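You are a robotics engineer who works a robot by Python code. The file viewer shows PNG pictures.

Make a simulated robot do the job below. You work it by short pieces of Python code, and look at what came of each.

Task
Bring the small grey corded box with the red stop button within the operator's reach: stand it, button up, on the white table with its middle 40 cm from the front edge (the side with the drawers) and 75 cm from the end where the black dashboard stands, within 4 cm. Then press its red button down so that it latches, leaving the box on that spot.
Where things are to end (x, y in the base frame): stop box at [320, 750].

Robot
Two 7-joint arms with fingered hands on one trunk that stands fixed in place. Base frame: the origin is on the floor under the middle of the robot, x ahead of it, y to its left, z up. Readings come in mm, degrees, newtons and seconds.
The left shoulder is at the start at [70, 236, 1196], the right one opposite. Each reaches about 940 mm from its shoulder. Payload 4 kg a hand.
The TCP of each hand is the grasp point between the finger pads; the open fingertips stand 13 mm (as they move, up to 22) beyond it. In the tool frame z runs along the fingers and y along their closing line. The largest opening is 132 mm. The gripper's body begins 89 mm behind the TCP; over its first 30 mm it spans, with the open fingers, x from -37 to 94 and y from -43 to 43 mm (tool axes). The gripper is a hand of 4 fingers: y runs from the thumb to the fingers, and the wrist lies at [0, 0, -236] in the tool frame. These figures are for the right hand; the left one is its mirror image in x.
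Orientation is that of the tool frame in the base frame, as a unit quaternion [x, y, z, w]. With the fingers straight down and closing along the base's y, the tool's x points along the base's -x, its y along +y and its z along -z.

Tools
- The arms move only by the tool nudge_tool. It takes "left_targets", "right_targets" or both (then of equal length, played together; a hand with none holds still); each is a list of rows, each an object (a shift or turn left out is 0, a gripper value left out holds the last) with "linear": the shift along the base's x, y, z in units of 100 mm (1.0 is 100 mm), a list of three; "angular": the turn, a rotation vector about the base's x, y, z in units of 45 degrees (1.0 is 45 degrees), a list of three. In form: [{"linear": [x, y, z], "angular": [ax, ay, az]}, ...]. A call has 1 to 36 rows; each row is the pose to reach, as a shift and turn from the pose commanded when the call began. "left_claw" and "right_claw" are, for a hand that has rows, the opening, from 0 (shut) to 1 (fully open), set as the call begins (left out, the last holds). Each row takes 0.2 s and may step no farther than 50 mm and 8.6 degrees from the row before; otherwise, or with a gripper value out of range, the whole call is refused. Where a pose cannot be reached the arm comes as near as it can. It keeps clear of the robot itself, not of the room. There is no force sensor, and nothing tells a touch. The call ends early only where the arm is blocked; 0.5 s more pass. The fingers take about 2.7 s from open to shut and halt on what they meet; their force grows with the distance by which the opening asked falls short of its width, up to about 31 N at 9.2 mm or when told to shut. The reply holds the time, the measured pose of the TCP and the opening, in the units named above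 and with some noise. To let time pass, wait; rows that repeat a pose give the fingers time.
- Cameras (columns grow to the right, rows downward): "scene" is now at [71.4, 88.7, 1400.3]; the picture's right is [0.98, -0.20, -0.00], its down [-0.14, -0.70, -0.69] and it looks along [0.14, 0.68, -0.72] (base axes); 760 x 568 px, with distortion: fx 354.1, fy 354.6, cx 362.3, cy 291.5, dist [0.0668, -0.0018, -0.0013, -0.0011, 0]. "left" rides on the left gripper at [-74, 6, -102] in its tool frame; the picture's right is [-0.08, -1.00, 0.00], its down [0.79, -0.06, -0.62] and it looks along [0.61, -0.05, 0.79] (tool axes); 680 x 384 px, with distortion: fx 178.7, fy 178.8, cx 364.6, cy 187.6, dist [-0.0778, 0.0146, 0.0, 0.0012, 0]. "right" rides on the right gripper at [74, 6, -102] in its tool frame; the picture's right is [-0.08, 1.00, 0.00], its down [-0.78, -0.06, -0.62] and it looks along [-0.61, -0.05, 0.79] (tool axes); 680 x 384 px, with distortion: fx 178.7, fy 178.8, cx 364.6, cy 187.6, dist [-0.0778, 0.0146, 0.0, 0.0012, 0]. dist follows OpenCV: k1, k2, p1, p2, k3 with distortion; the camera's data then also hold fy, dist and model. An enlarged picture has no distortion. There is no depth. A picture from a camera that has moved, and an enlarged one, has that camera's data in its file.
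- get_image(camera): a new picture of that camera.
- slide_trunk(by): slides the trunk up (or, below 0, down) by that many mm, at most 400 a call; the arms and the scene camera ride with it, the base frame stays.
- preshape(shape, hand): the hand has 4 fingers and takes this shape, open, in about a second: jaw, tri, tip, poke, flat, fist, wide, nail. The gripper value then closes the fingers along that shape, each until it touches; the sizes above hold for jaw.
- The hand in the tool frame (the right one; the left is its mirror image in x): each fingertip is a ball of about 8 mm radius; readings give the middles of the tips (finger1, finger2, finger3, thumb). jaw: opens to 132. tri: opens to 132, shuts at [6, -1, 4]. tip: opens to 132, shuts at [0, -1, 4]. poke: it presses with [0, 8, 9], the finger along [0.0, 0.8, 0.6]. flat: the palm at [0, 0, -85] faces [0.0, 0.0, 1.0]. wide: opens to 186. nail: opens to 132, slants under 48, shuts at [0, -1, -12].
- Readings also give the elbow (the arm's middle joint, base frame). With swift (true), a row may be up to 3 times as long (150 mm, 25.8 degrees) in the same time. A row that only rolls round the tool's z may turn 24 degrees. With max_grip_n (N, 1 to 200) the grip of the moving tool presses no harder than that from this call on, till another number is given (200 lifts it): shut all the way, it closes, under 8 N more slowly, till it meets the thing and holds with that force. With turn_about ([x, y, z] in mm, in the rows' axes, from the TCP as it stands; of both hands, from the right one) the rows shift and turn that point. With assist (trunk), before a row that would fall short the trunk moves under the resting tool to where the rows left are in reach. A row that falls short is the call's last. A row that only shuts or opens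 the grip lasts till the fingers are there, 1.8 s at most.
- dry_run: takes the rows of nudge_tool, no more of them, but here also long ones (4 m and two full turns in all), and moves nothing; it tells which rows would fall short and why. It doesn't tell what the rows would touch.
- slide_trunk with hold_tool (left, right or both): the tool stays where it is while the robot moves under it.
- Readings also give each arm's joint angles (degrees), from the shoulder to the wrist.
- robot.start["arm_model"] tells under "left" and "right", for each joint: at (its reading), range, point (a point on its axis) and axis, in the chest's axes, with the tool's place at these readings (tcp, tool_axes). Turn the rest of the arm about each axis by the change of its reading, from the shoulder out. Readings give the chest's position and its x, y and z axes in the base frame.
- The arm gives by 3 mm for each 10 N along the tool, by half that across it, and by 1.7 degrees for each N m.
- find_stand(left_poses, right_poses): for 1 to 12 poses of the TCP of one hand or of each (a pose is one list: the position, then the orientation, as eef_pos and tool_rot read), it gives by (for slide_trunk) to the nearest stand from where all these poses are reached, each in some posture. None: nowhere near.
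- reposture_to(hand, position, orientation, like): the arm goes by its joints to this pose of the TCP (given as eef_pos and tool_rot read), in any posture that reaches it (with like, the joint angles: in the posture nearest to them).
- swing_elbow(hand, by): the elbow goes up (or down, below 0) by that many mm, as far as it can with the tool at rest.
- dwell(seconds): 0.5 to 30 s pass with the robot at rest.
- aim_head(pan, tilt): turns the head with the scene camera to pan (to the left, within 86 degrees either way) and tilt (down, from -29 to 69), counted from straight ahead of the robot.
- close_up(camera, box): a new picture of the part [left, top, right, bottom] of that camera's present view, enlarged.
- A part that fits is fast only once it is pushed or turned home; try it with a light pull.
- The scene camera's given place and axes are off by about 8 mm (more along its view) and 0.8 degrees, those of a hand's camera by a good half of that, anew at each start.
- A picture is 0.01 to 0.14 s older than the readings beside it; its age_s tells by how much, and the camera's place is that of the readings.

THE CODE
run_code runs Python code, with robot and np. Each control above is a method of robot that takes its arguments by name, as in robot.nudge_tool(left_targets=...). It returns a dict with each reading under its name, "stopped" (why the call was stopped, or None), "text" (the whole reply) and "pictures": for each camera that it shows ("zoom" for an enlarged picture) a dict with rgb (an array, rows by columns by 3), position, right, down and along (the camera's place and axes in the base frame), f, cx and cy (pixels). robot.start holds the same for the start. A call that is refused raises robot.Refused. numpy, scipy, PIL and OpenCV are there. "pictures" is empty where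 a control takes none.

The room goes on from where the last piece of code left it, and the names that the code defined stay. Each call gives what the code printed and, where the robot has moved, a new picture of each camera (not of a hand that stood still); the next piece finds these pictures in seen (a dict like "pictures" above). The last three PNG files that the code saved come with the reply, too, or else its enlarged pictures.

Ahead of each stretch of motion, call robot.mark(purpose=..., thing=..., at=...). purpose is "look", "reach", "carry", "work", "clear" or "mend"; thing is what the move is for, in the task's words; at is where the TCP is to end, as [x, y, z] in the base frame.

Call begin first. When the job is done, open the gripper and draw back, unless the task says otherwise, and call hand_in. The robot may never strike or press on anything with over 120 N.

Request:
begin()

```text
The code runs in /workdir/runs/start0.
clock: 0.0
left_eef_pos: [346.8, 440.6, 1071.1]
left_tool_rot: [-0.001, 1.0, -0.001, -0.001]
left_finger_gap: 131.7
left_shape: jaw
left_fingertips: [[-23.6, 73.9, 5.2], [0.2, 74.3, 4.2], [23.0, 73.9, 5.5], [0.3, -75.4, 3.9]]
left_joint angles: [11.5, 132.9, -4.5, 126.9, -68.5, 38.1, -141.8]
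left_elbow: [53.3, 491.4, 1435.4]
right_eef_pos: [559.3, 19.3, 1027.2]
right_tool_rot: [0.0, 1.0, -0.001, -0.001]
right_finger_gap: 131.8
right_shape: jaw
right_fingertips: [[23.1, 74.0, 5.3], [0.6, 73.4, 5.2], [-22.6, 73.9, 5.6], [-0.2, -76.0, 4.0]]
right_joint angles: [116.7, 1.9, -105.7, 74.0, -83.7, 29.6, 70.1]
right_elbow: [384.1, -214.2, 1343.7]
trunk travel left (down, up): [-675.0, 265.0]
chest position: [4.1, 1.3, 1195.2]
chest axes: [[1.0, 0.0004, -0.0029], [-0.0004, 1.0, -0.0017], [0.0029, 0.0017, 1.0]]
head pan, tilt: [78.6, 45.8]
at 0 s; pictures: scene, right, left
```

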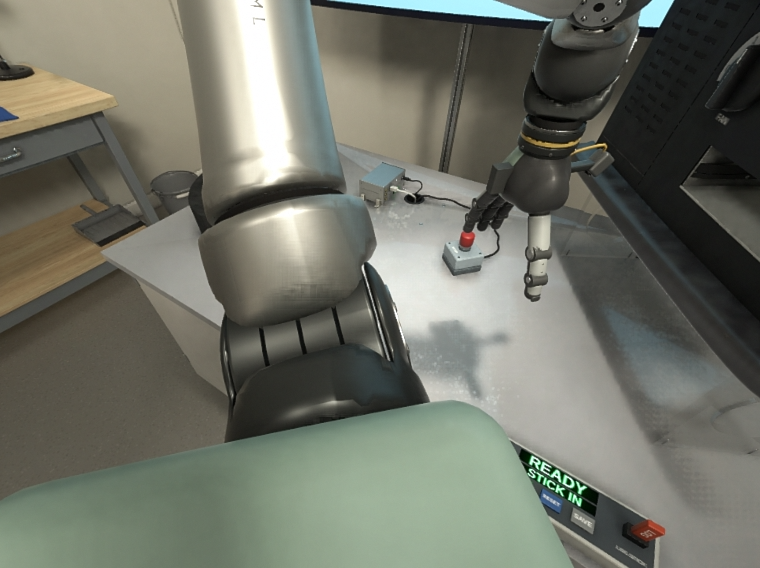

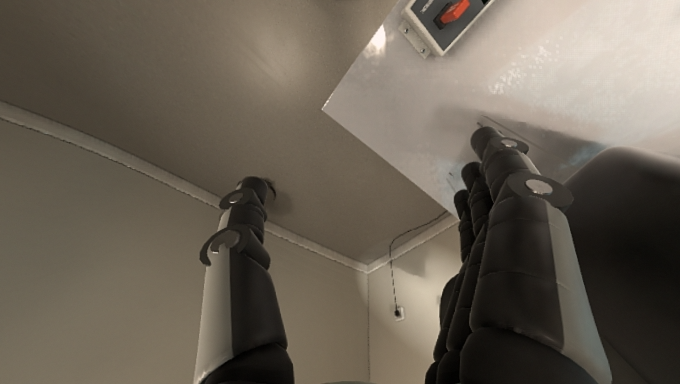

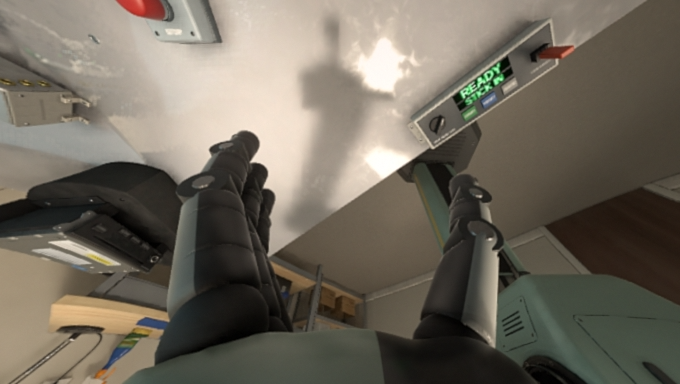

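```python
import json, cv2
from PIL import Image
s=robot.start
print(s.keys())
for k,p in s['pictures'].items():
    print(k,{kk:(v if kk!='rgb' else v.shape) for kk,v in p.items()})
print(s['arm_model'])
z=robot.close_up(camera='scene',box=[340,140,560,305])
print(z['text'])
z2=robot.close_up(camera='scene',box=[420,215,510,285])
```

```text
dict_keys(['stopped', 'text', 'clock', 'left_eef_pos', 'left_tool_rot', 'left_finger_gap', 'left_shape', 'left_fingertips', 'left_joint angles', 'left_elbow', 'right_eef_pos', 'right_tool_rot', 'right_finger_gap', 'right_shape', 'right_fingertips', 'right_joint angles', 'right_elbow', 'trunk travel left (down, up)', 'chest position', 'chest axes', 'head pan, tilt', 'pictures', 'arm_model'])
scene {'position': array([  71.4,   88.7, 1400.3]), 'right': array([ 0.9804, -0.197 , -0.0025]), 'down': array([-0.1433, -0.7045, -0.695 ]), 'along': array([ 0.1352,  0.6818, -0.719 ]), 'f': 354.1, 'cx': 362.3, 'cy': 291.5, 'fy': 354.6, 'dist': array([ 0.0668, -0.0018, -0.0013, -0.0011,  0.    ]), 'model': 'radial', 'age_s': 0.105, 'rgb': (568, 760, 3)}
right {'position': array([ 487.3,   25. , 1128.8]), 'right': array([ 0.0764,  0.997 , -0.0016]), 'down': array([ 0.7863, -0.0592,  0.615 ]), 'along': array([ 0.613 , -0.0482, -0.7886]), 'f': 178.7, 'cx': 364.6, 'cy': 187.6, 'fy': 178.8, 'dist': array([-0.0778,  0.0146,  0.    ,  0.0012,  0.    ]), 'model': 'radial', 'age_s': 0.094, 'rgb': (384, 680, 3)}
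left {'position': array([ 420.8,  445.4, 1173.4]), 'right': array([ 0.0802, -0.9968,  0.0014]), 'down': array([-0.7844, -0.0622,  0.6171]), 'along': array([-0.6151, -0.0507, -0.7869]), 'f': 178.7, 'cx': 364.6, 'cy': 187.6, 'fy': 178.8, 'dist': array([-0.0778,  0.0146,  0.    ,  0.0012,  0.    ]), 'model': 'radial', 'age_s': 0.111, 'rgb': (384, 680, 3)}
{'left': {'at': [11.53, 132.91, -4.53, 126.92, -68.51, 38.15, -141.79], 'range': [[-66.0, 170.0], [-23.0, 147.0], [-147.0, 147.0], [2.0, 144.0], [-84.0, 84.0], [-115.0, 115.0], [-172.0, 172.0]], 'point': [[66.6, 160.2, 0.8], [66.6, 233.4, 0.9], [52.2, 309.6, 70.5], [49.6, 489.1, 237.5], [309.3, 397.4, 177.2], [339.5, 435.6, 115.7], [339.8, 435.8, 60.7]], 'axis': [[0.0, -1.0, -0.0017], [0.9792, -0.0003, 0.2027], [0.138, -0.7312, -0.668], [0.0707, 0.68, -0.7298], [-0.4831, -0.6167, -0.6215], [-0.7861, 0.6181, -0.0022], [-0.0047, -0.0025, 1.0]], 'slides': [False, False, False, False, False, False, False], 'tcp': [340.7, 436.2, -120.7], 'tool_axes': [[-1.0, -0.0006, -0.0047], [-0.0006, 1.0, 0.0025], [0.0047, 0.0025, -1.0]]}, 'right': {'at': [116.74, 1.85, -105.73, 74.0, -83.66, 29.6, 70.07], 'range': [[-66.0, 170.0], [-23.0, 147.0], [-147.0, 147.0], [2.0, 144.0], [-84.0, 84.0], [-115.0, 115.0], [-172.0, 172.0]], 'point': [[66.6, -164.3, 0.2], [66.6, -237.6, 0.1], [159.4, -241.0, 47.2], [380.9, -218.9, 150.0], [515.8, 28.4, 139.7], [552.6, 15.4, 71.6], [552.8, 15.5, 16.6]], 'axis': [[0.0, -1.0, -0.0017], [0.4525, 0.0016, -0.8918], [0.8913, -0.0331, 0.4522], [-0.4277, 0.2695, 0.8628], [0.8153, -0.2971, 0.497], [0.3407, 0.9402, 0.0031], [0.0043, 0.0018, -1.0]], 'slides': [False, False, False, False, False, False, False], 'tcp': [553.6, 15.8, -164.8], 'tool_axes': [[-1.0, -0.0002, -0.0043], [-0.0002, 1.0, 0.0018], [0.0043, 0.0018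, -1.0]]}}
3.49 times; it has an f, cx and cy of its own
at 0 s; pictures: 002_zoom.png, 003_zoom.png
```

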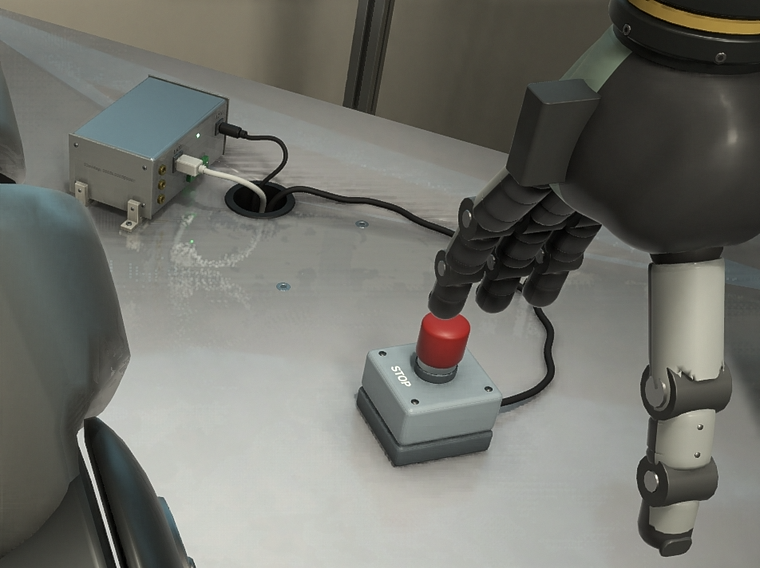

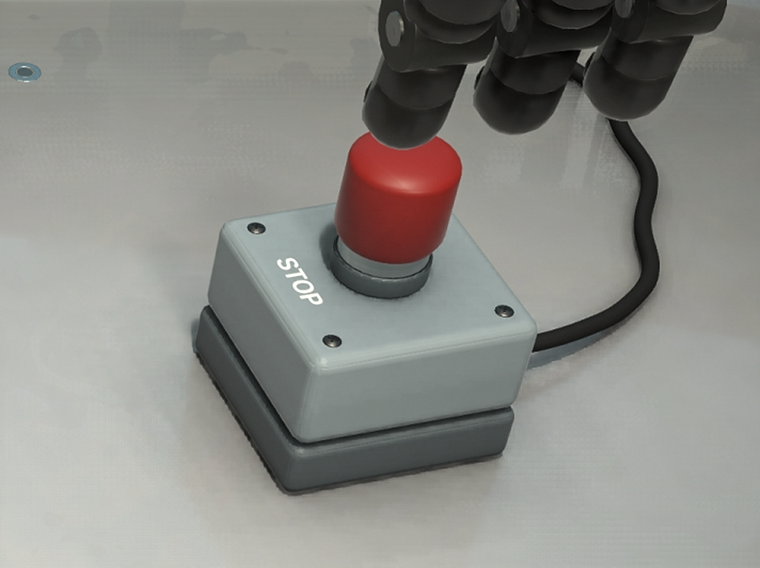

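```python
zs1=z['pictures']['zoom']; zs2=z2['pictures']['zoom']
zl=robot.close_up(camera='left',box=[100,0,260,90])['pictures']['zoom']
zl2=robot.close_up(camera='left',box=[390,0,610,170])['pictures']['zoom']
zs3=robot.close_up(camera='scene',box=[490,420,690,568])['pictures']['zoom']
for p in (zs1,zs2,zl,zl2,zs3):
    print({kk:(v if kk!='rgb' else v.shape) for kk,v in p.items()})
```

```text
{'position': array([  71.4,   88.7, 1400.3]), 'right': array([ 0.9804, -0.197 , -0.0025]), 'down': array([-0.1433, -0.7045, -0.695 ]), 'along': array([ 0.1352,  0.6818, -0.719 ]), 'f': 1237.2, 'cx': 79.6, 'cy': 521.2, 'age_s': 0.105, 'rgb': (568, 760, 3)}
{'position': array([  71.4,   88.7, 1400.3]), 'right': array([ 0.9804, -0.197 , -0.0025]), 'down': array([-0.1433, -0.7045, -0.695 ]), 'along': array([ 0.1352,  0.6818, -0.719 ]), 'f': 2892.2, 'cx': -451.9, 'cy': 620.1, 'age_s': 0.105, 'rgb': (568, 760, 3)}
{'position': array([ 420.8,  445.4, 1173.4]), 'right': array([ 0.0802, -0.9968,  0.0014]), 'down': array([-0.7844, -0.0622,  0.6171]), 'along': array([-0.6151, -0.0507, -0.7869]), 'f': 641.6, 'cx': 1069.5, 'cy': 753.2, 'age_s': 0.111, 'rgb': (385, 680, 3)}
{'position': array([ 420.8,  445.4, 1173.4]), 'right': array([ 0.0802, -0.9968,  0.0014]), 'down': array([-0.7844, -0.0622,  0.6171]), 'along': array([-0.6151, -0.0507, -0.7869]), 'f': 362.4, 'cx': 38.4, 'cy': 420.5, 'age_s': 0.111, 'rgb': (385, 680, 3)}
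{'position': array([  71.4,   88.7, 1400.3]), 'right': array([ 0.9804, -0.197 , -0.0025]), 'down': array([-0.1433, -0.7045, -0.695 ]), 'along': array([ 0.1352,  0.6818, -0.719 ]), 'f': 1405.0, 'cx': -480.4, 'cy': -484.2, 'age_s': 0.105, 'rgb': (568, 760, 3)}
at 0 s; pictures: 004_zoom.png, 005_zoom.png, 006_zoom.png
```

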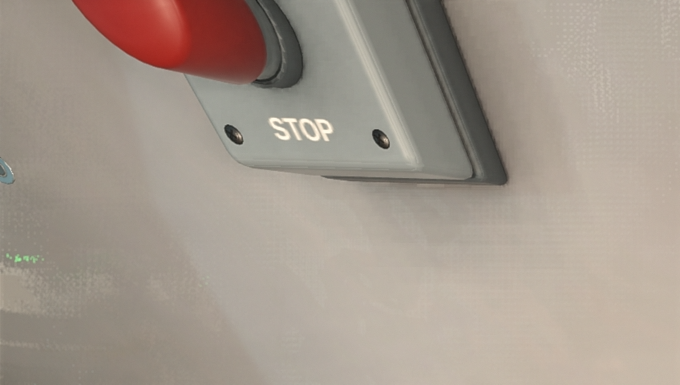

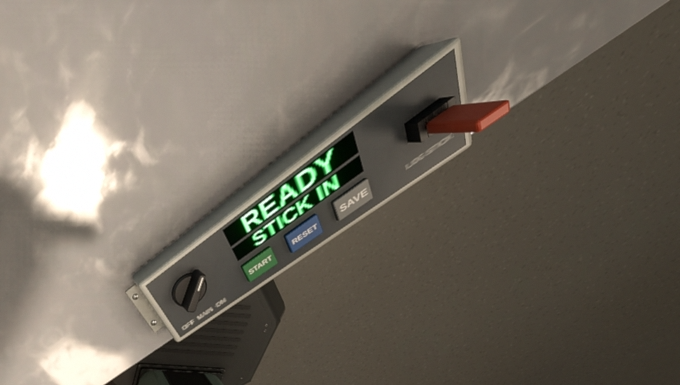

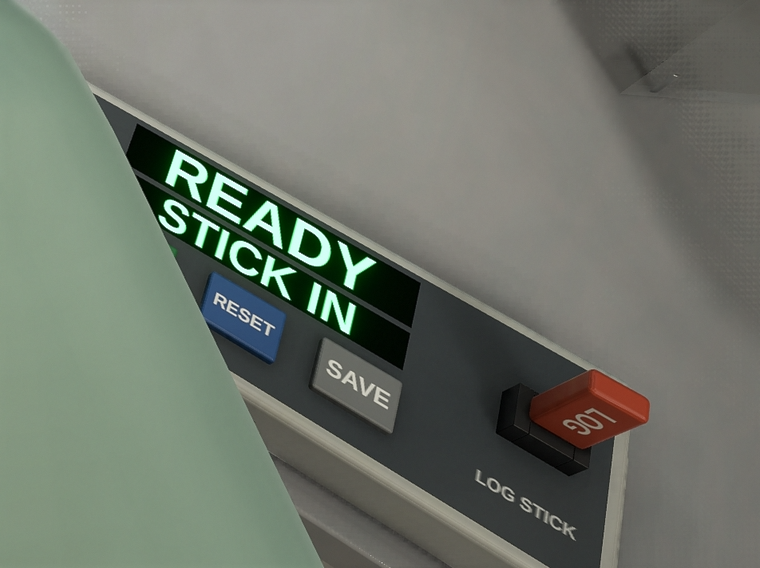

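```python
def ray(p,u,v):
    f=p['f']; fy=p.get('fy',f)
    if 'dist' in p:
        K=np.array([[f,0,p['cx']],[0,fy,p['cy']],[0,0,1.]])
        x,y=cv2.undistortPointsIter(np.array([[[u,v]]],float),K,np.array(p['dist'],float),None,None,(3,100,1e-9))[0,0]
    else:
        x=(u-p['cx'])/f; y=(v-p['cy'])/fy
    d=x*p['right']+y*p['down']+p['along']
    return np.array(p['position'],float),d/np.linalg.norm(d)
def proj(p,P):
    d=np.array(P,float)-p['position']
    c=np.array([d@p['right'],d@p['down'],d@p['along']])
    f=p['f']; fy=p.get('fy',f)
    K=np.array([[f,0,p['cx']],[0,fy,p['cy']],[0,0,1.]])
    return cv2.projectPoints(c[None],np.zeros(3),np.zeros(3),K,np.array(p.get('dist',np.zeros(5)),float))[0][0,0]
def tri(*rs):
    A=np.zeros((3,3));b=np.zeros(3)
    for o,d in rs:
        M=np.eye(3)-np.outer(d,d);A+=M;b+=M@o
    P=np.linalg.solve(A,b)
    return P.round(1),[round(float(np.linalg.norm(np.cross(P-o,d))),1) for o,d in rs]
def onz(p,u,v,zz):
    o,d=ray(p,u,v); return (o+d*(zz-o[2])/d[2]).round(1)
print('screw far',tri(ray(zs2,256,228),ray(zl,233,133)))
print('screw near',tri(ray(zs2,332,341),ray(zl,381,139)))
print('bottom corner',tri(ray(zs2,286,493),ray(zl,507,183)))
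print('SAVE',tri(ray(zs3,357,384),ray(zl2,353,200)))
print('RESET',tri(ray(zs3,243,315),ray(zl2,304,234)))
```

```text
screw far (array([431.8, 761.5, 830.6]), [5.9, 5.9])
screw near (array([435.4, 708.3, 827.7]), [6.3, 6.3])
bottom corner (array([427.2, 701.1, 772.5]), [7.1, 7.1])
SAVE (array([400.5, 157.8, 795.9]), [2.6, 2.6])
RESET (array([370.8, 187.4, 796.8]), [2.9, 2.9])
at 0 s; pictures: none, as the robot has not moved
```

```python
def projN(p,P):
    d=np.array(P,float)-p['position']
    c=np.stack([d@p['right'],d@p['down'],d@p['along']],-1)
    x=c[...,0]/c[...,2];y=c[...,1]/c[...,2]
    k1,k2,p1,p2,k3=p.get('dist',np.zeros(5))
    r2=x*x+y*y; q=1+k1*r2+k2*r2*r2+k3*r2**3
    xd=x*q+2*p1*x*y+p2*(r2+2*x*x); yd=y*q+p1*(r2+2*y*y)+2*p2*x*y
    u=p['f']*xd+p['cx']; v=p.get('fy',p['f'])*yd+p['cy']
    bad=(c[...,2]<=0)|(r2>7)
    u=np.where(bad,-1,u);v=np.where(bad,-1,v)
    return u,v
def plan(p,zz,xr,yr,s=2.0,grid=100):
    xs=np.arange(xr[0],xr[1],s); ys=np.arange(yr[1],yr[0],-s)
    X,Y=np.meshgrid(xs,ys)
    u,v=projN(p,np.stack([X,Y,np.full_like(X,zz)],-1))
    im=cv2.remap(np.ascontiguousarray(p['rgb']),u.astype('f4'),v.astype('f4'),cv2.INTER_LINEAR)
    for x in range(int(np.ceil(xr[0]/grid))*grid,xr[1],grid):
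        c=int((x-xr[0])/s); cv2.line(im,(c,0),(c,8),(255,255,0),1); cv2.putText(im,str(x),(c-10,20),0,0.35,(255,255,0),1)
        for y in range(int(np.ceil(yr[0]/grid))*grid,yr[1],grid):
            r=int((yr[1]-y)/s); cv2.circle(im,(c,r),1,(255,255,0),-1)
    for y in range(int(np.ceil(yr[0]/grid))*grid,yr[1],grid):
        r=int((yr[1]-y)/s); cv2.putText(im,str(y),(0,r+4),0,0.35,(255,255,0),1)
    cv2.circle(im,(int((320-xr[0])/s),int((yr[1]-750)/s)),int(40/s),(0,255,0),1)
    return im
P0=robot.start['pictures']
Image.fromarray(plan(P0['scene'],770,(-600,1300),(-300,1600))).save('a.png')
Image.fromarray(plan(P0['left'],770,(-600,1300),(-300,1600))).save('b.png')
Image.fromarray(plan(P0['right'],770,(-600,1300),(-300,1600))).save('c.png')
```

```text
at 0 s; pictures: a.png, b.png, c.png
```

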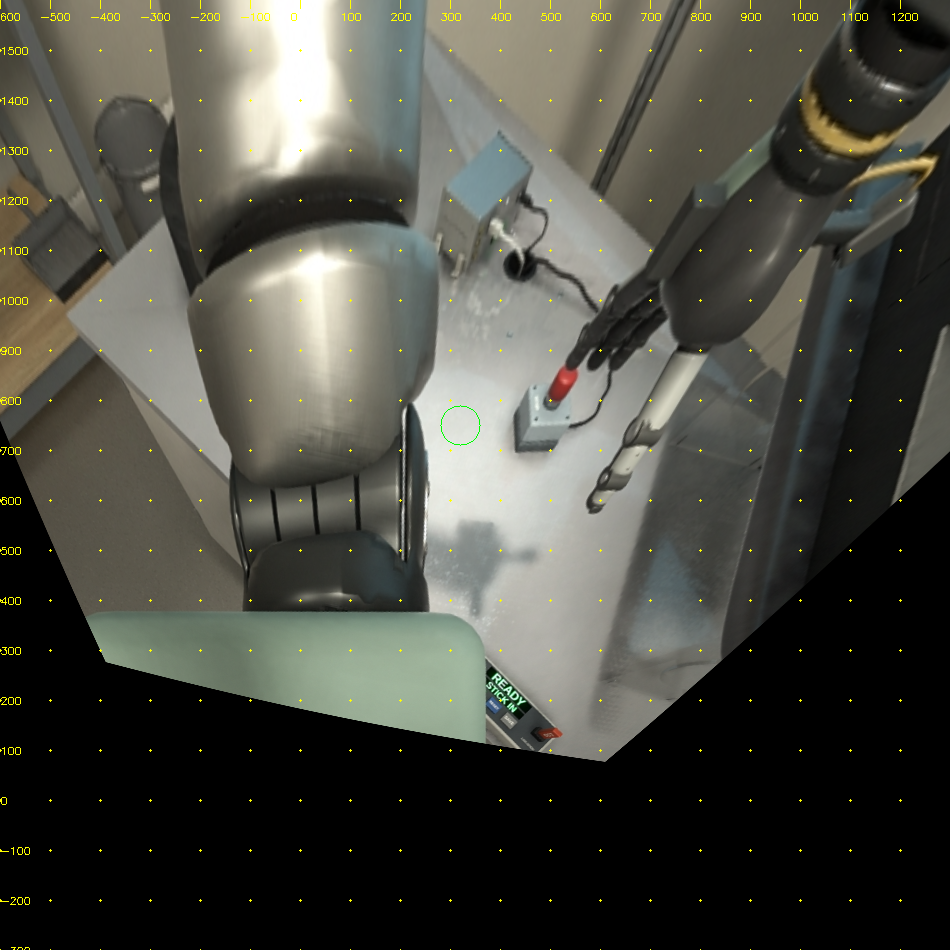

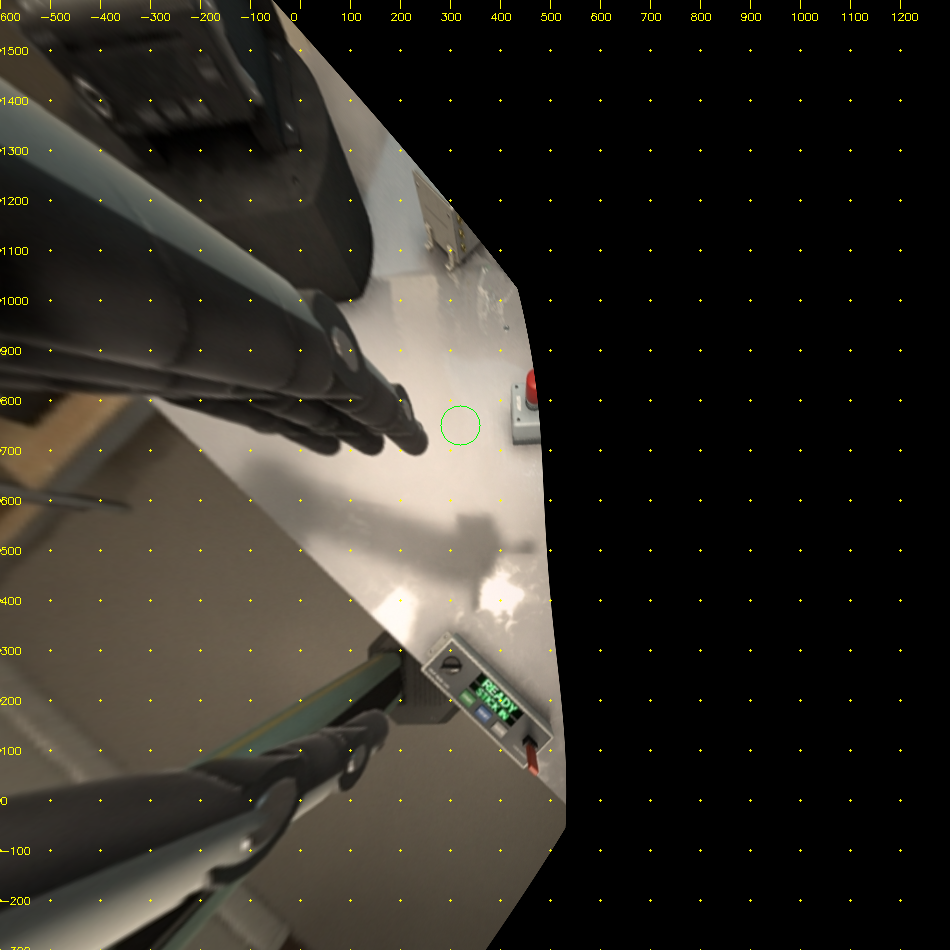

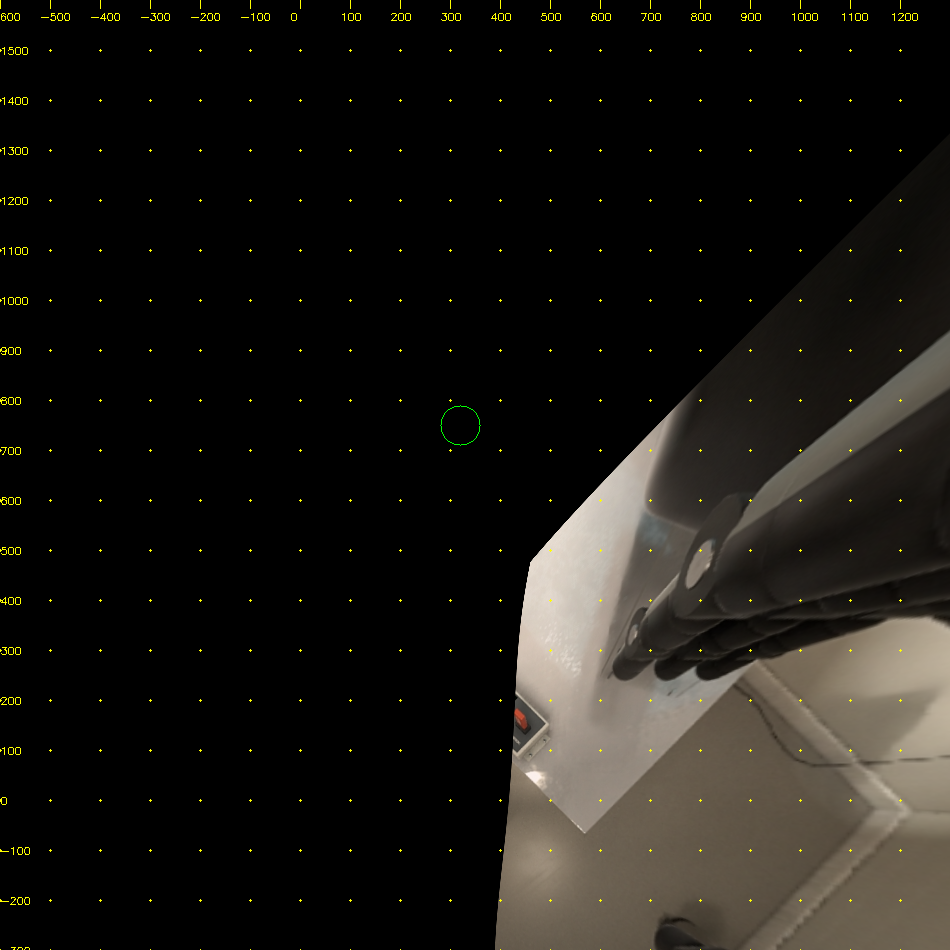

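```python
from scipy.spatial.transform import Rotation as R
s=robot.start
Rl=R.from_quat(s['left_tool_rot']); pl=np.array(s['left_eef_pos'])
for t in s['left_fingertips']:
    W=pl+Rl.apply(t); print(W.round(1),proj(zs2,W).round(0),proj(zs1,W).round(0),proj(P0['left'],W).round(1))
print(robot.find_stand(left_poses=[[468,738,815,0,1,0,0],[468,738,930,0,1,0,0],[320,750,815,0,1,0,0],[320,750,950,0,1,0,0]])['text'])
d=robot.dry_run(left_targets=[{'linear':[1.21,2.97,-1.2]},{'linear':[1.21,2.97,-2.56]},{'linear':[1.21,2.97,-2.2]},{'linear':[-0.27,3.1,-2.2]},{'linear':[-0.27,3.1,-2.56]},{'linear':[-0.27,3.1,-1.2]}])
print(d['text'])
za=robot.close_up(camera='left',box=[0,100,260,384])
zb=robot.close_up(camera='scene',box=[500,0,760,420])
zc=robot.close_up(camera='left',box=[170,110,300,210])
```

```text
[ 370.2  514.5 1065.7] [611.  62.] [534. 282.] [252.7 139.9]
[ 346.4  514.9 1066.8] [499.  71.] [486. 286.] [260.9 171.3]
[ 323.6  514.4 1065.5] [389.  91.] [439. 295.] [269.7 194.2]
[ 346.6  365.2 1067.4] [893. 602.] [655. 514.] [461.7 184.6]
by: -100.0
every row is in reach
left fingertips at the last pose, as now bent (base frame): [[342.0, 823.0, 947.0], [319.0, 823.0, 947.0], [296.0, 823.0, 947.0], [319.0, 673.0, 948.0]]
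at 0 s; pictures: scene, 009_zoom.png, 010_zoom.png, 011_zoom.png
```

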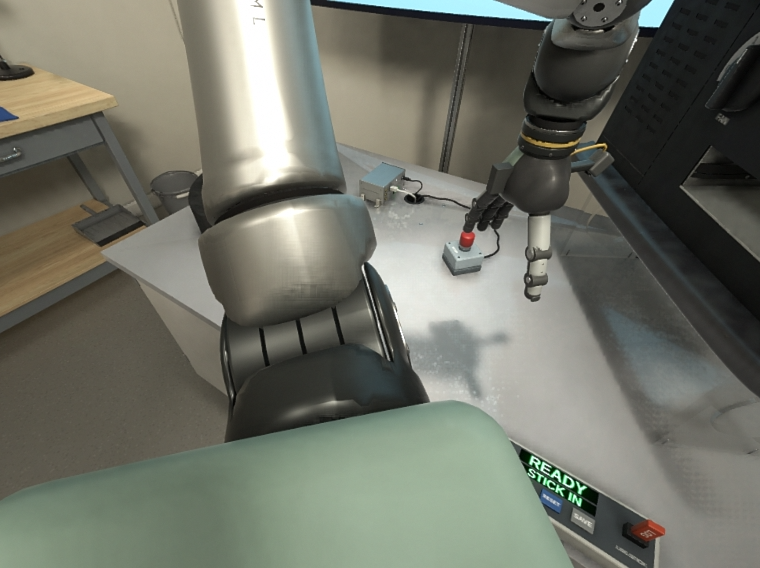

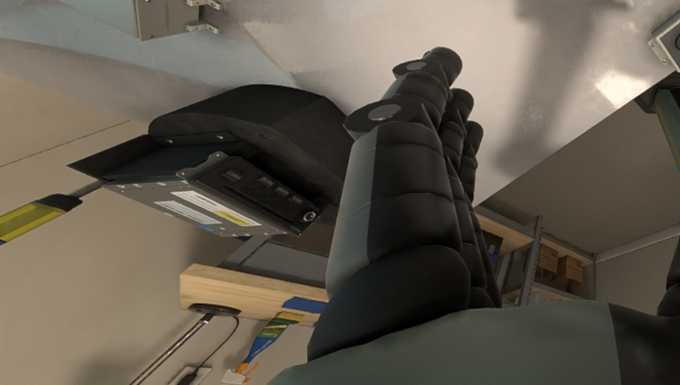

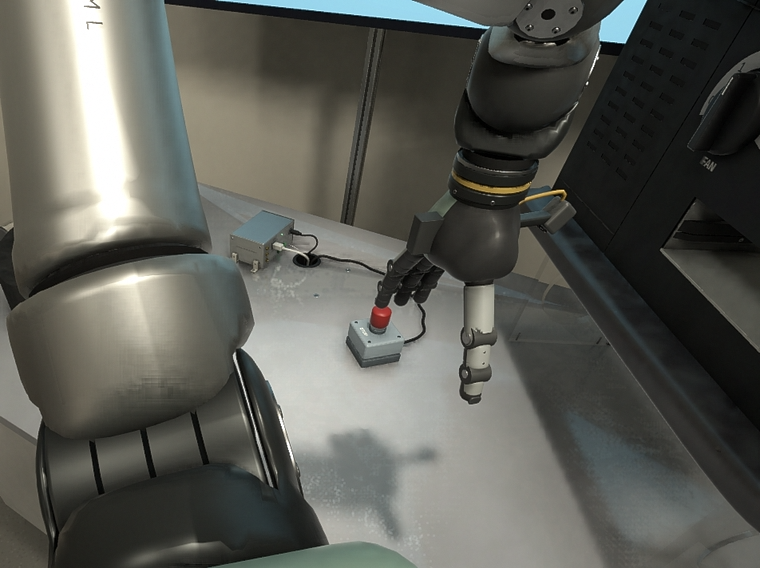

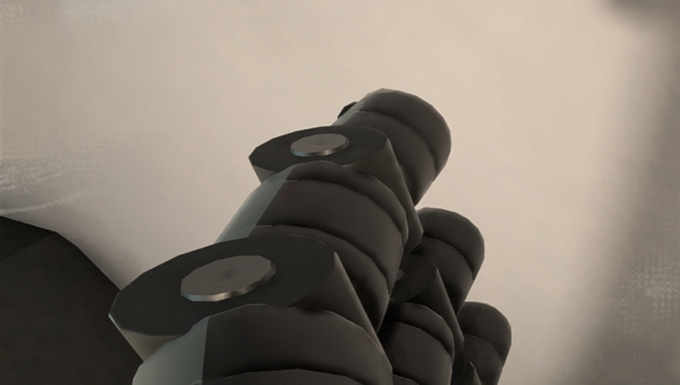

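```python
zr=robot.close_up(camera='right',box=[480,90,680,300])['pictures']['zoom']
zd=robot.close_up(camera='scene',box=[540,110,700,290])['pictures']['zoom']
ze=robot.close_up(camera='scene',box=[580,250,760,470])['pictures']['zoom']
def bright(p,n,g=0.55):
    Image.fromarray((255*(p['rgb']/255.)**g).astype('u1')).save(n)
bright(zr,'a.png');bright(zd,'b.png');bright(ze,'c.png')
```

```text
at 0 s; pictures: a.png, b.png, c.png
```

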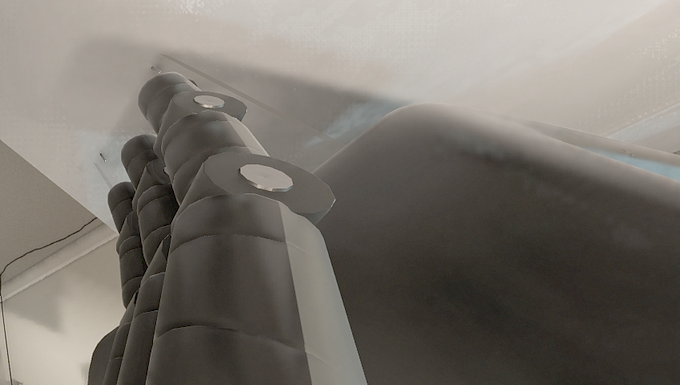

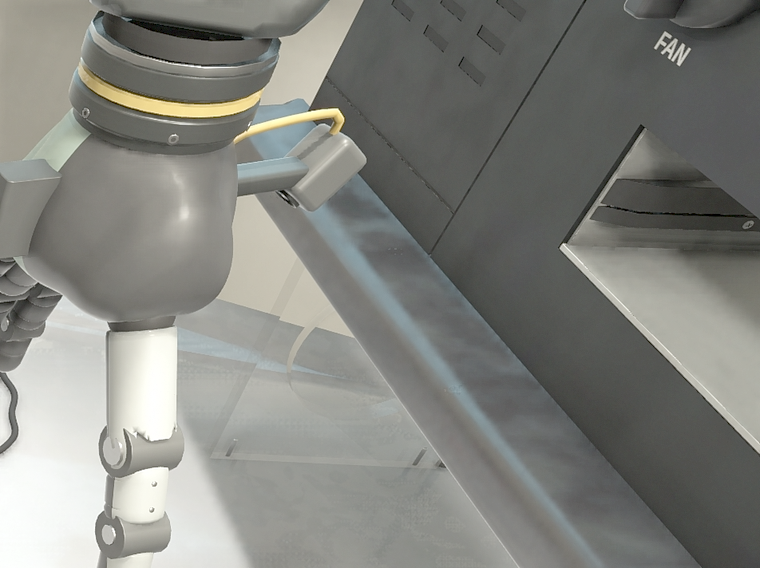

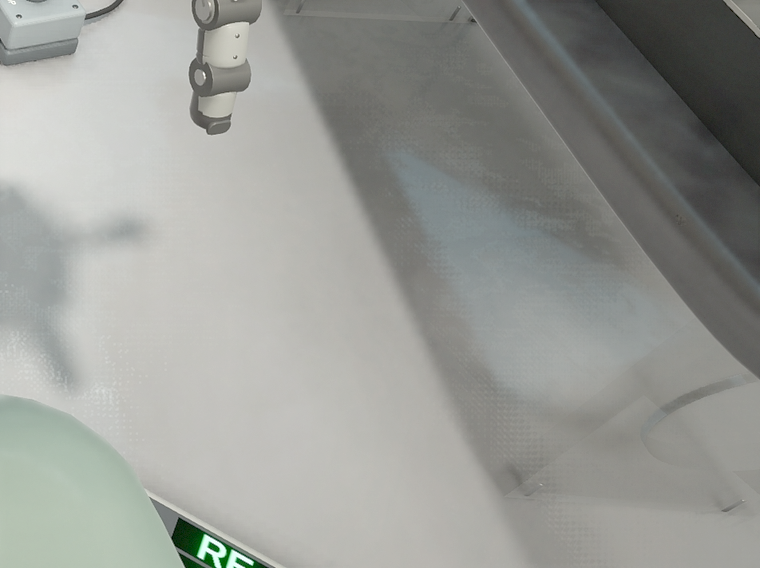

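```python
def plane(p,a,b):
    o,d1=ray(p,*a);_,d2=ray(p,*b);n=np.cross(d1,d2);return o,n/np.linalg.norm(n)
o1,n1=plane(zd,(290,240),(520,565)); o2,n2=plane(zr,(480,112),(678,178))
for y in (300,450,600,750,850):
    A=np.array([n1,n2,[0,1,0]]);print(np.linalg.solve(A,[n1@o1,n2@o2,y]).round(0))
for zz in (820,828):
    sc=[onz(zs2,*q,zz) for q in ((256,228),(332,341),(504,311))]
    print(sc,np.linalg.norm(sc[0]-sc[1]),np.linalg.norm(sc[2]-sc[1]),np.degrees(np.arctan2(*(sc[0]-sc[1])[[1,0]])),np.degrees(np.arctan2(*(sc[2]-sc[1])[[1,0]])),(sc[0]+sc[2])/2)
print([onz(zs2,*q,770) for q in ((195,352),(286,494),(503,456))])
print([onz(zs2,*q,826) for q in ((220,222),(318,372),(540,325))])
# button top
c=(onz(zs2,256,228,828)+onz(zs2,504,311,828))/2
for zz in (828,850,860,870,875,880,885): print(zz,proj(zs2,[c[0],c[1],zz]).round(0))
```

```text
[579. 300. 995.]
[630. 450. 986.]
[681. 600. 976.]
[732. 750. 966.]
[766. 850. 959.]
[array([437.5, 765.2, 820. ]), array([440.2, 707.9, 820. ]), array([498. , 710.7, 820. ])] 57.363577294307646 57.86778032722529 92.69780563331629 2.773405985365843 [467.75 737.95 820.  ]
[array([432.5, 755.9, 828. ]), array([435.1, 699.4, 828. ]), array([492.1, 702.2, 828. ])] 56.55979137160957 57.06873049227572 92.63476117603625 2.812268925018653 [462.3  729.05 828.  ]
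[array([425.2, 765.1, 770. ]), array([429.4, 694.2, 770. ]), array([504. , 697.1, 770. ])]
[array([423.7, 763.4, 826. ]), array([426.8, 688.9, 826. ]), array([501.5, 695.9, 826. ])]
828 [378. 269.]
850 [393. 213.]
860 [400. 186.]
870 [406. 160.]
875 [410. 146.]
880 [414. 133.]
885 [417. 119.]
at 0 s; pictures: none, as the robot has not moved
```

```python
cmd={'p':np.array([346.8,440.6,1071.1]),'R':R.from_quat([-0.001,1.0,-0.001,-0.001])}
Rdown=R.from_quat([0,1,0,0])
def yawR(a): return R.from_euler('z',a,degrees=True)*Rdown
def rows_for(ps,Rs):
    return [{'linear':((np.array(p)-cmd['p'])/100).tolist(),'angular':((r*cmd['R'].inv()).as_rotvec(degrees=True)/45).tolist()} for p,r in zip(ps,Rs)]
def ease(n):
    t=np.arange(1,n+1)/n; return 0.35*t+0.65*(3*t*t-2*t**3)
def path(p1,R1,n,via=None):
    p0=cmd['p'];p1=np.array(p1,float);rv=(R1*cmd['R'].inv()).as_rotvec()
    ps=[];Rs=[]
    for t in ease(n):
        if via is None: ps.append(p0+(p1-p0)*t)
        else: ps.append((1-t)**2*p0+2*t*(1-t)*np.array(via,float)+t*t*p1)
        Rs.append(R.from_rotvec(rv*t)*cmd['R'])
    return ps,Rs
def play(ps,Rs,**kw):
    r=robot.nudge_tool(left_targets=rows_for(ps,Rs),**kw)
    cmd['p']=np.array(ps[-1],float);cmd['R']=Rs[-1]
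    print('stopped:',r['stopped']); print(r['text'])
    return r
tgt=[462,742,935]
robot.mark(purpose='reach',thing='stop box',at=[462,742,815])
r=play(*path(tgt,yawR(3),11,via=[425,645,1040]))
```

```text
stopped: None
clock: 3.2
left_eef_pos: [461.5, 740.4, 936.2]
left_tool_rot: [-0.023, 1.0, 0.001, -0.001]
left_finger_gap: 131.7
left_shape: jaw
left_fingertips: [[-23.6, 73.9, 5.2], [0.2, 74.3, 4.2], [23.0, 73.9, 5.5], [0.3, -75.4, 3.9]]
left_joint angles: [-44.3, 131.4, -18.8, 60.9, -29.3, 54.6, -161.2]
left_elbow: [243.7, 502.9, 1332.9]
right_eef_pos: [559.6, 19.1, 1027.1]
right_tool_rot: [0.0, 1.0, -0.002, -0.002]
right_finger_gap: 131.8
right_shape: jaw
right_fingertips: [[23.1, 74.0, 5.3], [0.6, 73.4, 5.2], [-22.6, 73.9, 5.6], [-0.2, -76.0, 4.0]]
right_joint angles: [116.7, 2.0, -105.7, 74.2, -83.7, 29.5, 70.1]
right_elbow: [386.2, -216.2, 1343.8]
left joints allow a turn about the tool's z of: [80.0, -360.0]
trunk travel left (down, up): [-675.0, 265.0]
chest position: [5.2, 3.9, 1196.3]
chest axes: [[1.0, 0.0, -0.0036], [0.0, 1.0, -0.0025], [0.0036, 0.0025, 1.0]]
head pan, tilt: [78.6, 45.8]
at 3 s; pictures: scene, left
```

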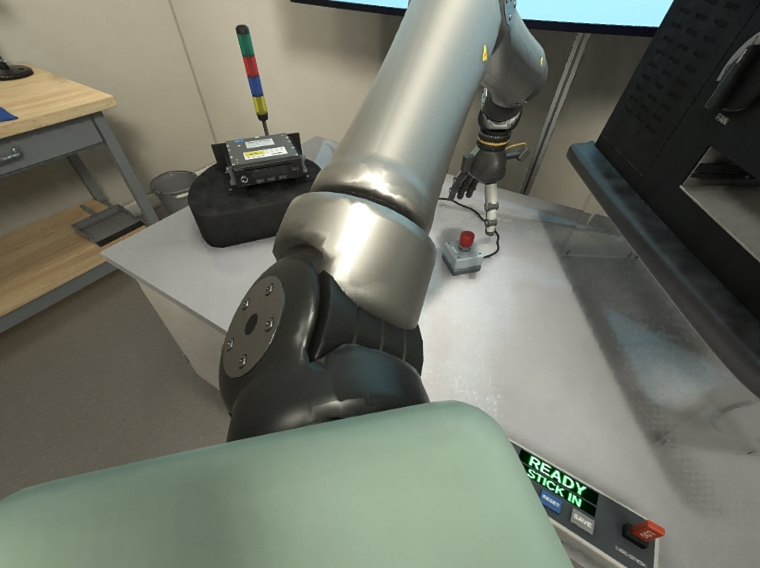

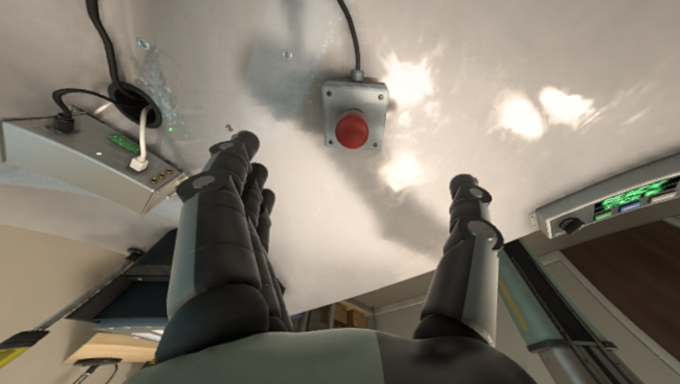

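```python
P1=dict(seen)
zl3=robot.close_up(camera='left',box=[285,60,425,165])['pictures']['zoom']
zs4=robot.close_up(camera='scene',box=[410,165,560,285])['pictures']['zoom']
zl4=robot.close_up(camera='left',box=[110,10,330,140])['pictures']['zoom']
print({kk:(v if kk!='rgb' else v.shape) for kk,v in zl3.items()})
print({kk:(v if kk!='rgb' else v.shape) for kk,v in zs4.items()})
```

```text
{'position': array([ 534.7,  748.1, 1038.2]), 'right': array([ 0.1244, -0.9923, -0.0035]), 'down': array([-0.7823, -0.1003,  0.6148]), 'along': array([-0.6103, -0.0737, -0.7887]), 'f': 613.9, 'cx': 376.2, 'cy': 462.6, 'age_s': 0.089, 'rgb': (385, 680, 3)}
{'position': array([  72.4,   89.7, 1400.8]), 'right': array([ 0.9803, -0.1974, -0.0031]), 'down': array([-0.1441, -0.705 , -0.6944]), 'along': array([ 0.1349,  0.6812, -0.7195]), 'f': 1695.2, 'cx': -197.8, 'cy': 598.3, 'age_s': 0.116, 'rgb': (568, 760, 3)}
at 3 s; pictures: 018_zoom.png, 019_zoom.png, 020_zoom.png
```

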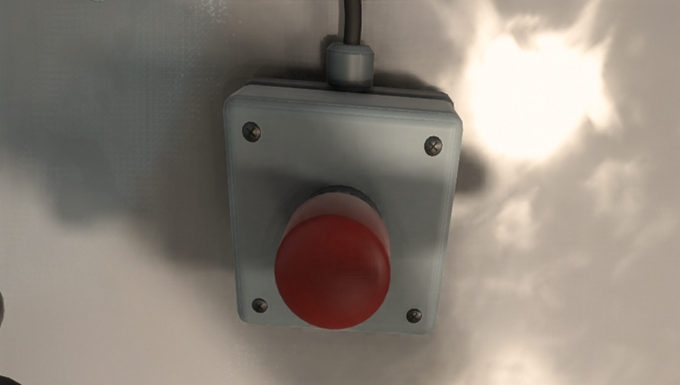

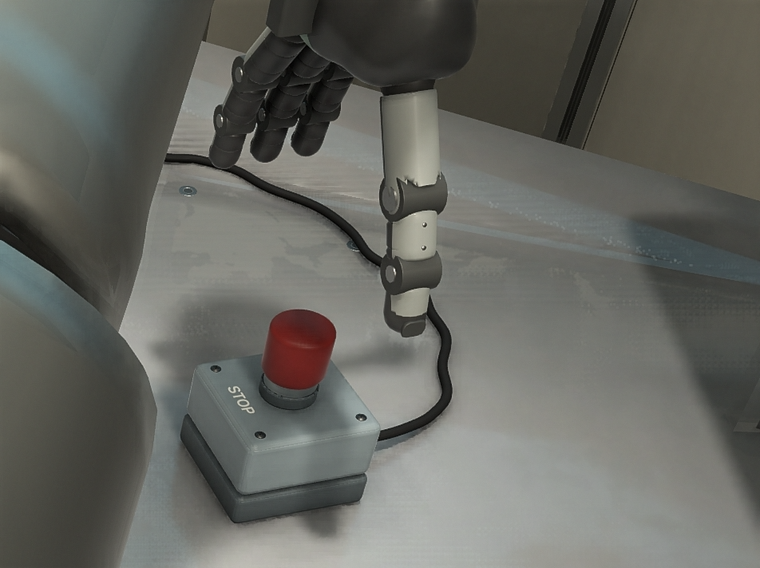

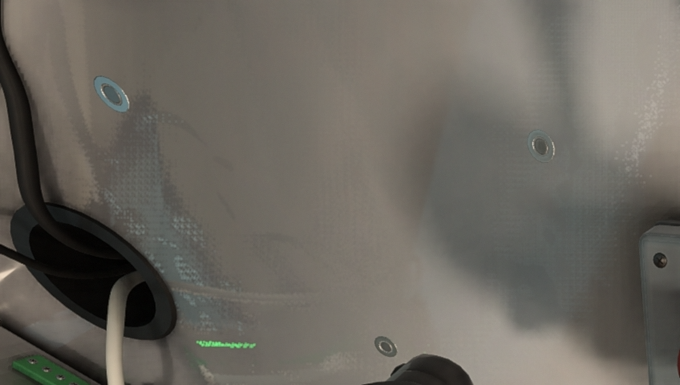

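```python
from scipy.optimize import least_squares
def corr(p,e):
    B=np.array([p['right'],p['down'],p['along']]).T
    q=dict(p); Bn=B@R.from_rotvec(e[3:],degrees=True).as_matrix()
    q['position']=p['position']+B@e[:3]; q['right'],q['down'],q['along']=Bn.T
    return q
def tipsW(rd): return [np.array(rd['left_eef_pos'])+R.from_quat(rd['left_tool_rot']).apply(t) for t in rd['left_fingertips']]
T0=tipsW(robot.start);T1=tipsW(r)
def unpack(x):
    es,el=x[:6],x[6:12]; cx,cy,zt,yaw,h,zb,ztab=x[12:19]
    Rz=R.from_euler('z',yaw,degrees=True)
    pts={k:np.array([cx,cy,zt])+Rz.apply([a*h,b*h,0]) for k,(a,b) in dict(A=(-1,1),B=(-1,-1),C=(1,-1),D=(1,1)).items()}
    pts['btn']=np.array([cx,cy,zb])
    for i in range(3): pts['r%d'%(i+1)]=np.array([x[19+2*i],x[20+2*i],ztab])
    pts['SAVE']=x[25:28];pts['RESET']=x[28:31]; pts['bc']=np.array([x[31],x[32],ztab])
    return es,el,pts
obs=[('A',zs2,'s',256,228,3),('B',zs2,'s',332,341,3),('C',zs2,'s',504,311,3),('A',zs4,'s',215,369,2),('B',zs4,'s',260,435,2),('C',zs4,'s',361,417,2),
('A',zl,'l',233,133,2),('B',zl,'l',381,139,2),('A',zl3,'l',260,305,1.5),('B',zl3,'l',414,316,1.5),('C',zl3,'l',433,146,1.5),('D',zl3,'l',251,131,1.5),
('r1',zs2,'s',24,71,3),('r1',zl4,'l',386,346,2),('r2',zs1,'s',362,224,2),('r2',zl4,'l',111,93,2),('r3',zs4,'s',353,245,3),('r3',zl4,'l',541,145,2),
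('btn',zs4,'s',303,325,3),('btn',zl3,'l',332,279,4),('SAVE',zs3,'s',357,384,4),('SAVE',zl2,'l',353,200,2),('RESET',zs3,'s',243,315,4),('RESET',zl2,'l',304,234,2),('bc',zs2,'s',286,494,5),('bc',zl,'l',507,183,4)]
fix=[(T0[0],zs2,626,80,8),(T0[1],zs2,517,93,8),(T0[2],zs2,403,110,8),(T1[2],zs4,225,152,4),(T1[1],zs4,265,146,4),(T1[0],zs4,306,141,4)]
def res(x):
    es,el,pts=unpack(x);o=[]
    for k,p,c,u,v,sg in obs: o+=list((proj(corr(p,es if c=='s' else el),pts[k])-[u,v])/sg)
    for W,p,u,v,sg in fix: o+=list((proj(corr(p,es),W)-[u,v])/sg)
    o+=list(es/[5,5,8,.5,.5,.5])+list(el/[3,3,4,.3,.3,.3])
    return np.array(o)
x0=np.r_[np.zeros(12),462,740,826,3,28,872,770,410,935,520,1060,540,840,400,158,796,371,187,797,427,701]
f=least_squares(res,x0);x=f.x
sd=np.sqrt(np.diag(np.linalg.inv(f.jac.T@f.jac)))
print(f.cost,'\nes',x[:6].round(2),'el',x[6:12].round(2));print('cx cy zt yaw h zb ztab',x[12:19].round(1),sd[12:19].round(1))
print(res(x).round(1))
ES,EL=x[:6],x[6:12]
c3=corr(zl3,EL);c2=corr(zs2,ES)
print([onz(c3,*q,x[14]-2) for q in ((223,97),(463,112),(436,336),(239,325))])
print([onz(c2,*q,x[18]) for q in ((195,352),(286,494),(503,456))])
bc=unpack(x)[2]['bc']
for dz in (0,10,15,20,25,30,40,50,55): print(dz,proj(c2,bc+[0,0,dz]).round(0))
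```

```text
593.1463074332092 
es [ 4.54 -7.08 -9.66  0.25 -1.27  1.97] el [ 0.49 -1.2   2.56 -0.34 -0.27  0.3 ]
cx cy zt yaw h zb ztab [462.4 752.9 813.7   2.5  29.7 858.6 781.3] [1.7 2.2 2.  0.3 0.2 2.5 2.5]
[ -1.8   0.3  -1.    0.1  -0.3  -2.   -1.1   0.1  -0.6   0.1   0.   -1.5
   0.1  -1.7   1.7  -1.7  -0.3  -0.3  -0.   -0.4   0.8   0.3   0.4   0.2
   5.9  -7.7   1.6   6.4   4.4  -4.6   0.1   1.6 -12.   26.6  -4.1  -5.2
  -1.2  -0.    0.1   0.4   2.3  -0.   -1.9   1.2   1.7   0.1  -1.5   1.
   2.8  -4.3   1.7   2.3  -0.2  -0.1  -0.6  -0.1   0.1   0.8   0.2   0.3
   0.4  -0.6   0.6  -0.8   0.9  -1.4  -1.2   0.5  -2.5   3.9   0.2  -0.4
   0.6  -1.1  -0.9   1. ]
[array([499.1, 793.1, 811.7]), array([503.9, 716.9, 811.7]), array([425.5, 711.6, 811.7]), array([420.9, 789.6, 811.7])]
[array([409.2, 762.3, 781.3]), array([412.2, 691. , 781.3]), array([484.3, 690.4, 781.3])]
0 [300. 473.]
10 [304. 449.]
15 [307. 437.]
20 [309. 425.]
25 [311. 413.]
30 [314. 401.]
40 [319. 377.]
50 [324. 352.]
55 [326. 339.]
at 3 s; pictures: none, as the robot has not moved
```

```python
for n,p,u,v in (('zs1',zs1,283,287),('zs1',zs1,362,224),('zs2',zs2,24,71),('zs4',zs4,188,190),('zs4',zs4,353,245),('zl4',zl4,386,346),('zl4',zl4,111,93),('zl4',zl4,541,145),('zl',zl,2,171)):
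    print(n,u,v,onz(p,u,v,770))
obs=[o for o in obs if o[0] not in('r2','r3')]+[('r2',zs1,'s',362,224,2),('r2',zs4,'s',188,190,3),('r2',zl4,'l',111,93,2)]
f=least_squares(res,x0);x=f.x
sd=np.sqrt(np.diag(np.linalg.pinv(f.jac.T@f.jac)))
print(f.cost,'\nes',x[:6].round(2),'el',x[6:12].round(2));print('cx cy zt yaw h zb ztab',x[12:19].round(1),sd[12:19].round(1))
print(res(x).round(1))
ES,EL=x[:6],x[6:12]
c3=corr(zl3,EL);c2=corr(zs2,ES)
print([onz(c3,*q,x[14]-2) for q in ((223,97),(463,112),(436,336),(239,325))])
print([onz(c2,*q,x[18]) for q in ((195,352),(286,494),(503,456))])
bc=unpack(x)[2]['bc']
for dz in (0,10,15,20,25,30,40,50,55): print(dz,proj(c2,bc+[0,0,dz]).round(0))
```

```text
zs1 283 287 [418.3 928.  770. ]
zs1 362 224 [ 520.1 1008.1  770. ]
zs2 24 71 [418.7 928.9 770. ]
zs4 188 190 [ 520.4 1009.3  770. ]
zs4 353 245 [602.  926.7 770. ]
zl4 386 346 [418.8 949.5 770. ]
zl4 111 93 [ 519.  1028.7  770. ]
zl4 541 145 [524.  845.8 770. ]
zl 2 171 [409.8 943.  770. ]
code11:6: RuntimeWarning: invalid value encountered in sqrt
  sd=np.sqrt(np.diag(np.linalg.pinv(f.jac.T@f.jac)))
4.3857447167432335 
es [-0.39 -1.39 -3.07  0.22 -0.36  0.04] el [ 1.89 -2.72  0.05  0.3  -0.21  0.4 ]
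cx cy zt yaw h zb ztab [468.3 751.8 815.5   2.7  29.4 860.6 759.9] [1.7 2.2 2.  0.3 0.2 2.5 2.6]
[-0.4 -0.1 -0.3  0.  -0.   0.   0.2 -0.3  0.   0.   0.2  0.2 -0.4 -0.
  0.5 -0.4 -0.3  0.  -0.1 -0.4  0.1 -0.   0.1  0.5 -0.  -0.2  0.1 -0.
  0.3  0.2  0.   0.2  0.2  0.  -0.1  0.1  0.   0.  -0.   0.  -0.4 -0.3
  0.4 -0.5 -0.  -0.   0.1  0.2 -0.   0.   0.1  0.2 -0.3 -0.3  0.3  0.1
 -0.   0.5  0.1 -0.1  0.4  0.1 -0.1 -0.3 -0.4  0.4 -0.7  0.1  0.6 -0.9
  0.   1.  -0.7  1.3]
[array([504.7, 791.7, 813.5]), array([509.5, 715.9, 813.5]), array([431.8, 710.8, 813.5]), array([427.4, 788.1, 813.5])]
[array([427.7, 784.7, 759.9]), array([432.1, 711.8, 759.9]), array([508.2, 714.8, 759.9])]
0 [284. 493.]
10 [289. 470.]
15 [292. 458.]
20 [295. 447.]
25 [298. 435.]
30 [301. 424.]
40 [306. 400.]
50 [312. 376.]
55 [315. 363.]
at 3 s; pictures: none, as the robot has not moved
```

```python
robot.mark(purpose='reach',thing='stop box',at=[468,753,804])
r=play(*path([468.3,753,804],yawR(3),7,via=[468.3,753,890]),left_claw=0.85)
```

```text
stopped: None
clock: 5.1
left_eef_pos: [465.3, 749.0, 819.1]
left_tool_rot: [-0.024, 1.0, 0.001, -0.001]
left_finger_gap: 110.8
left_shape: jaw
left_fingertips: [[-22.4, 63.9, 5.4], [-0.1, 64.6, 4.9], [22.1, 63.9, 4.4], [-0.4, -66.4, 2.8]]
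left_joint angles: [-65.0, 127.5, -10.7, 53.1, -14.7, 50.7, -151.5]
left_elbow: [273.2, 514.2, 1254.8]
left hand out of reach, approached as far as the arm can: row 7 (row 7: joint 1 at its end (1 is at the shoulder); short by 15.0 mm and 0.0 degrees)
right_eef_pos: [559.5, 18.8, 1027.3]
right_tool_rot: [0.0, 1.0, -0.001, -0.001]
right_finger_gap: 131.8
right_shape: jaw
right_fingertips: [[23.1, 74.0, 5.3], [0.6, 73.4, 5.2], [-22.6, 73.9, 5.6], [-0.2, -76.0, 4.0]]
right_joint angles: [116.9, 2.0, -105.6, 74.2, -83.8, 29.6, 70.1]
right_elbow: [383.3, -220.2, 1345.5]
left joints allow a turn about the tool's z of: [30.0, -330.0]
trunk travel left (down, up): [-675.0, 265.0]
chest position: [4.1, 2.4, 1195.6]
chest axes: [[1.0, 0.0, -0.0036], [0.0, 1.0, -0.0022], [0.0036, 0.0022, 1.0]]
head pan, tilt: [78.6, 45.8]
at 5 s; pictures: scene, left
```

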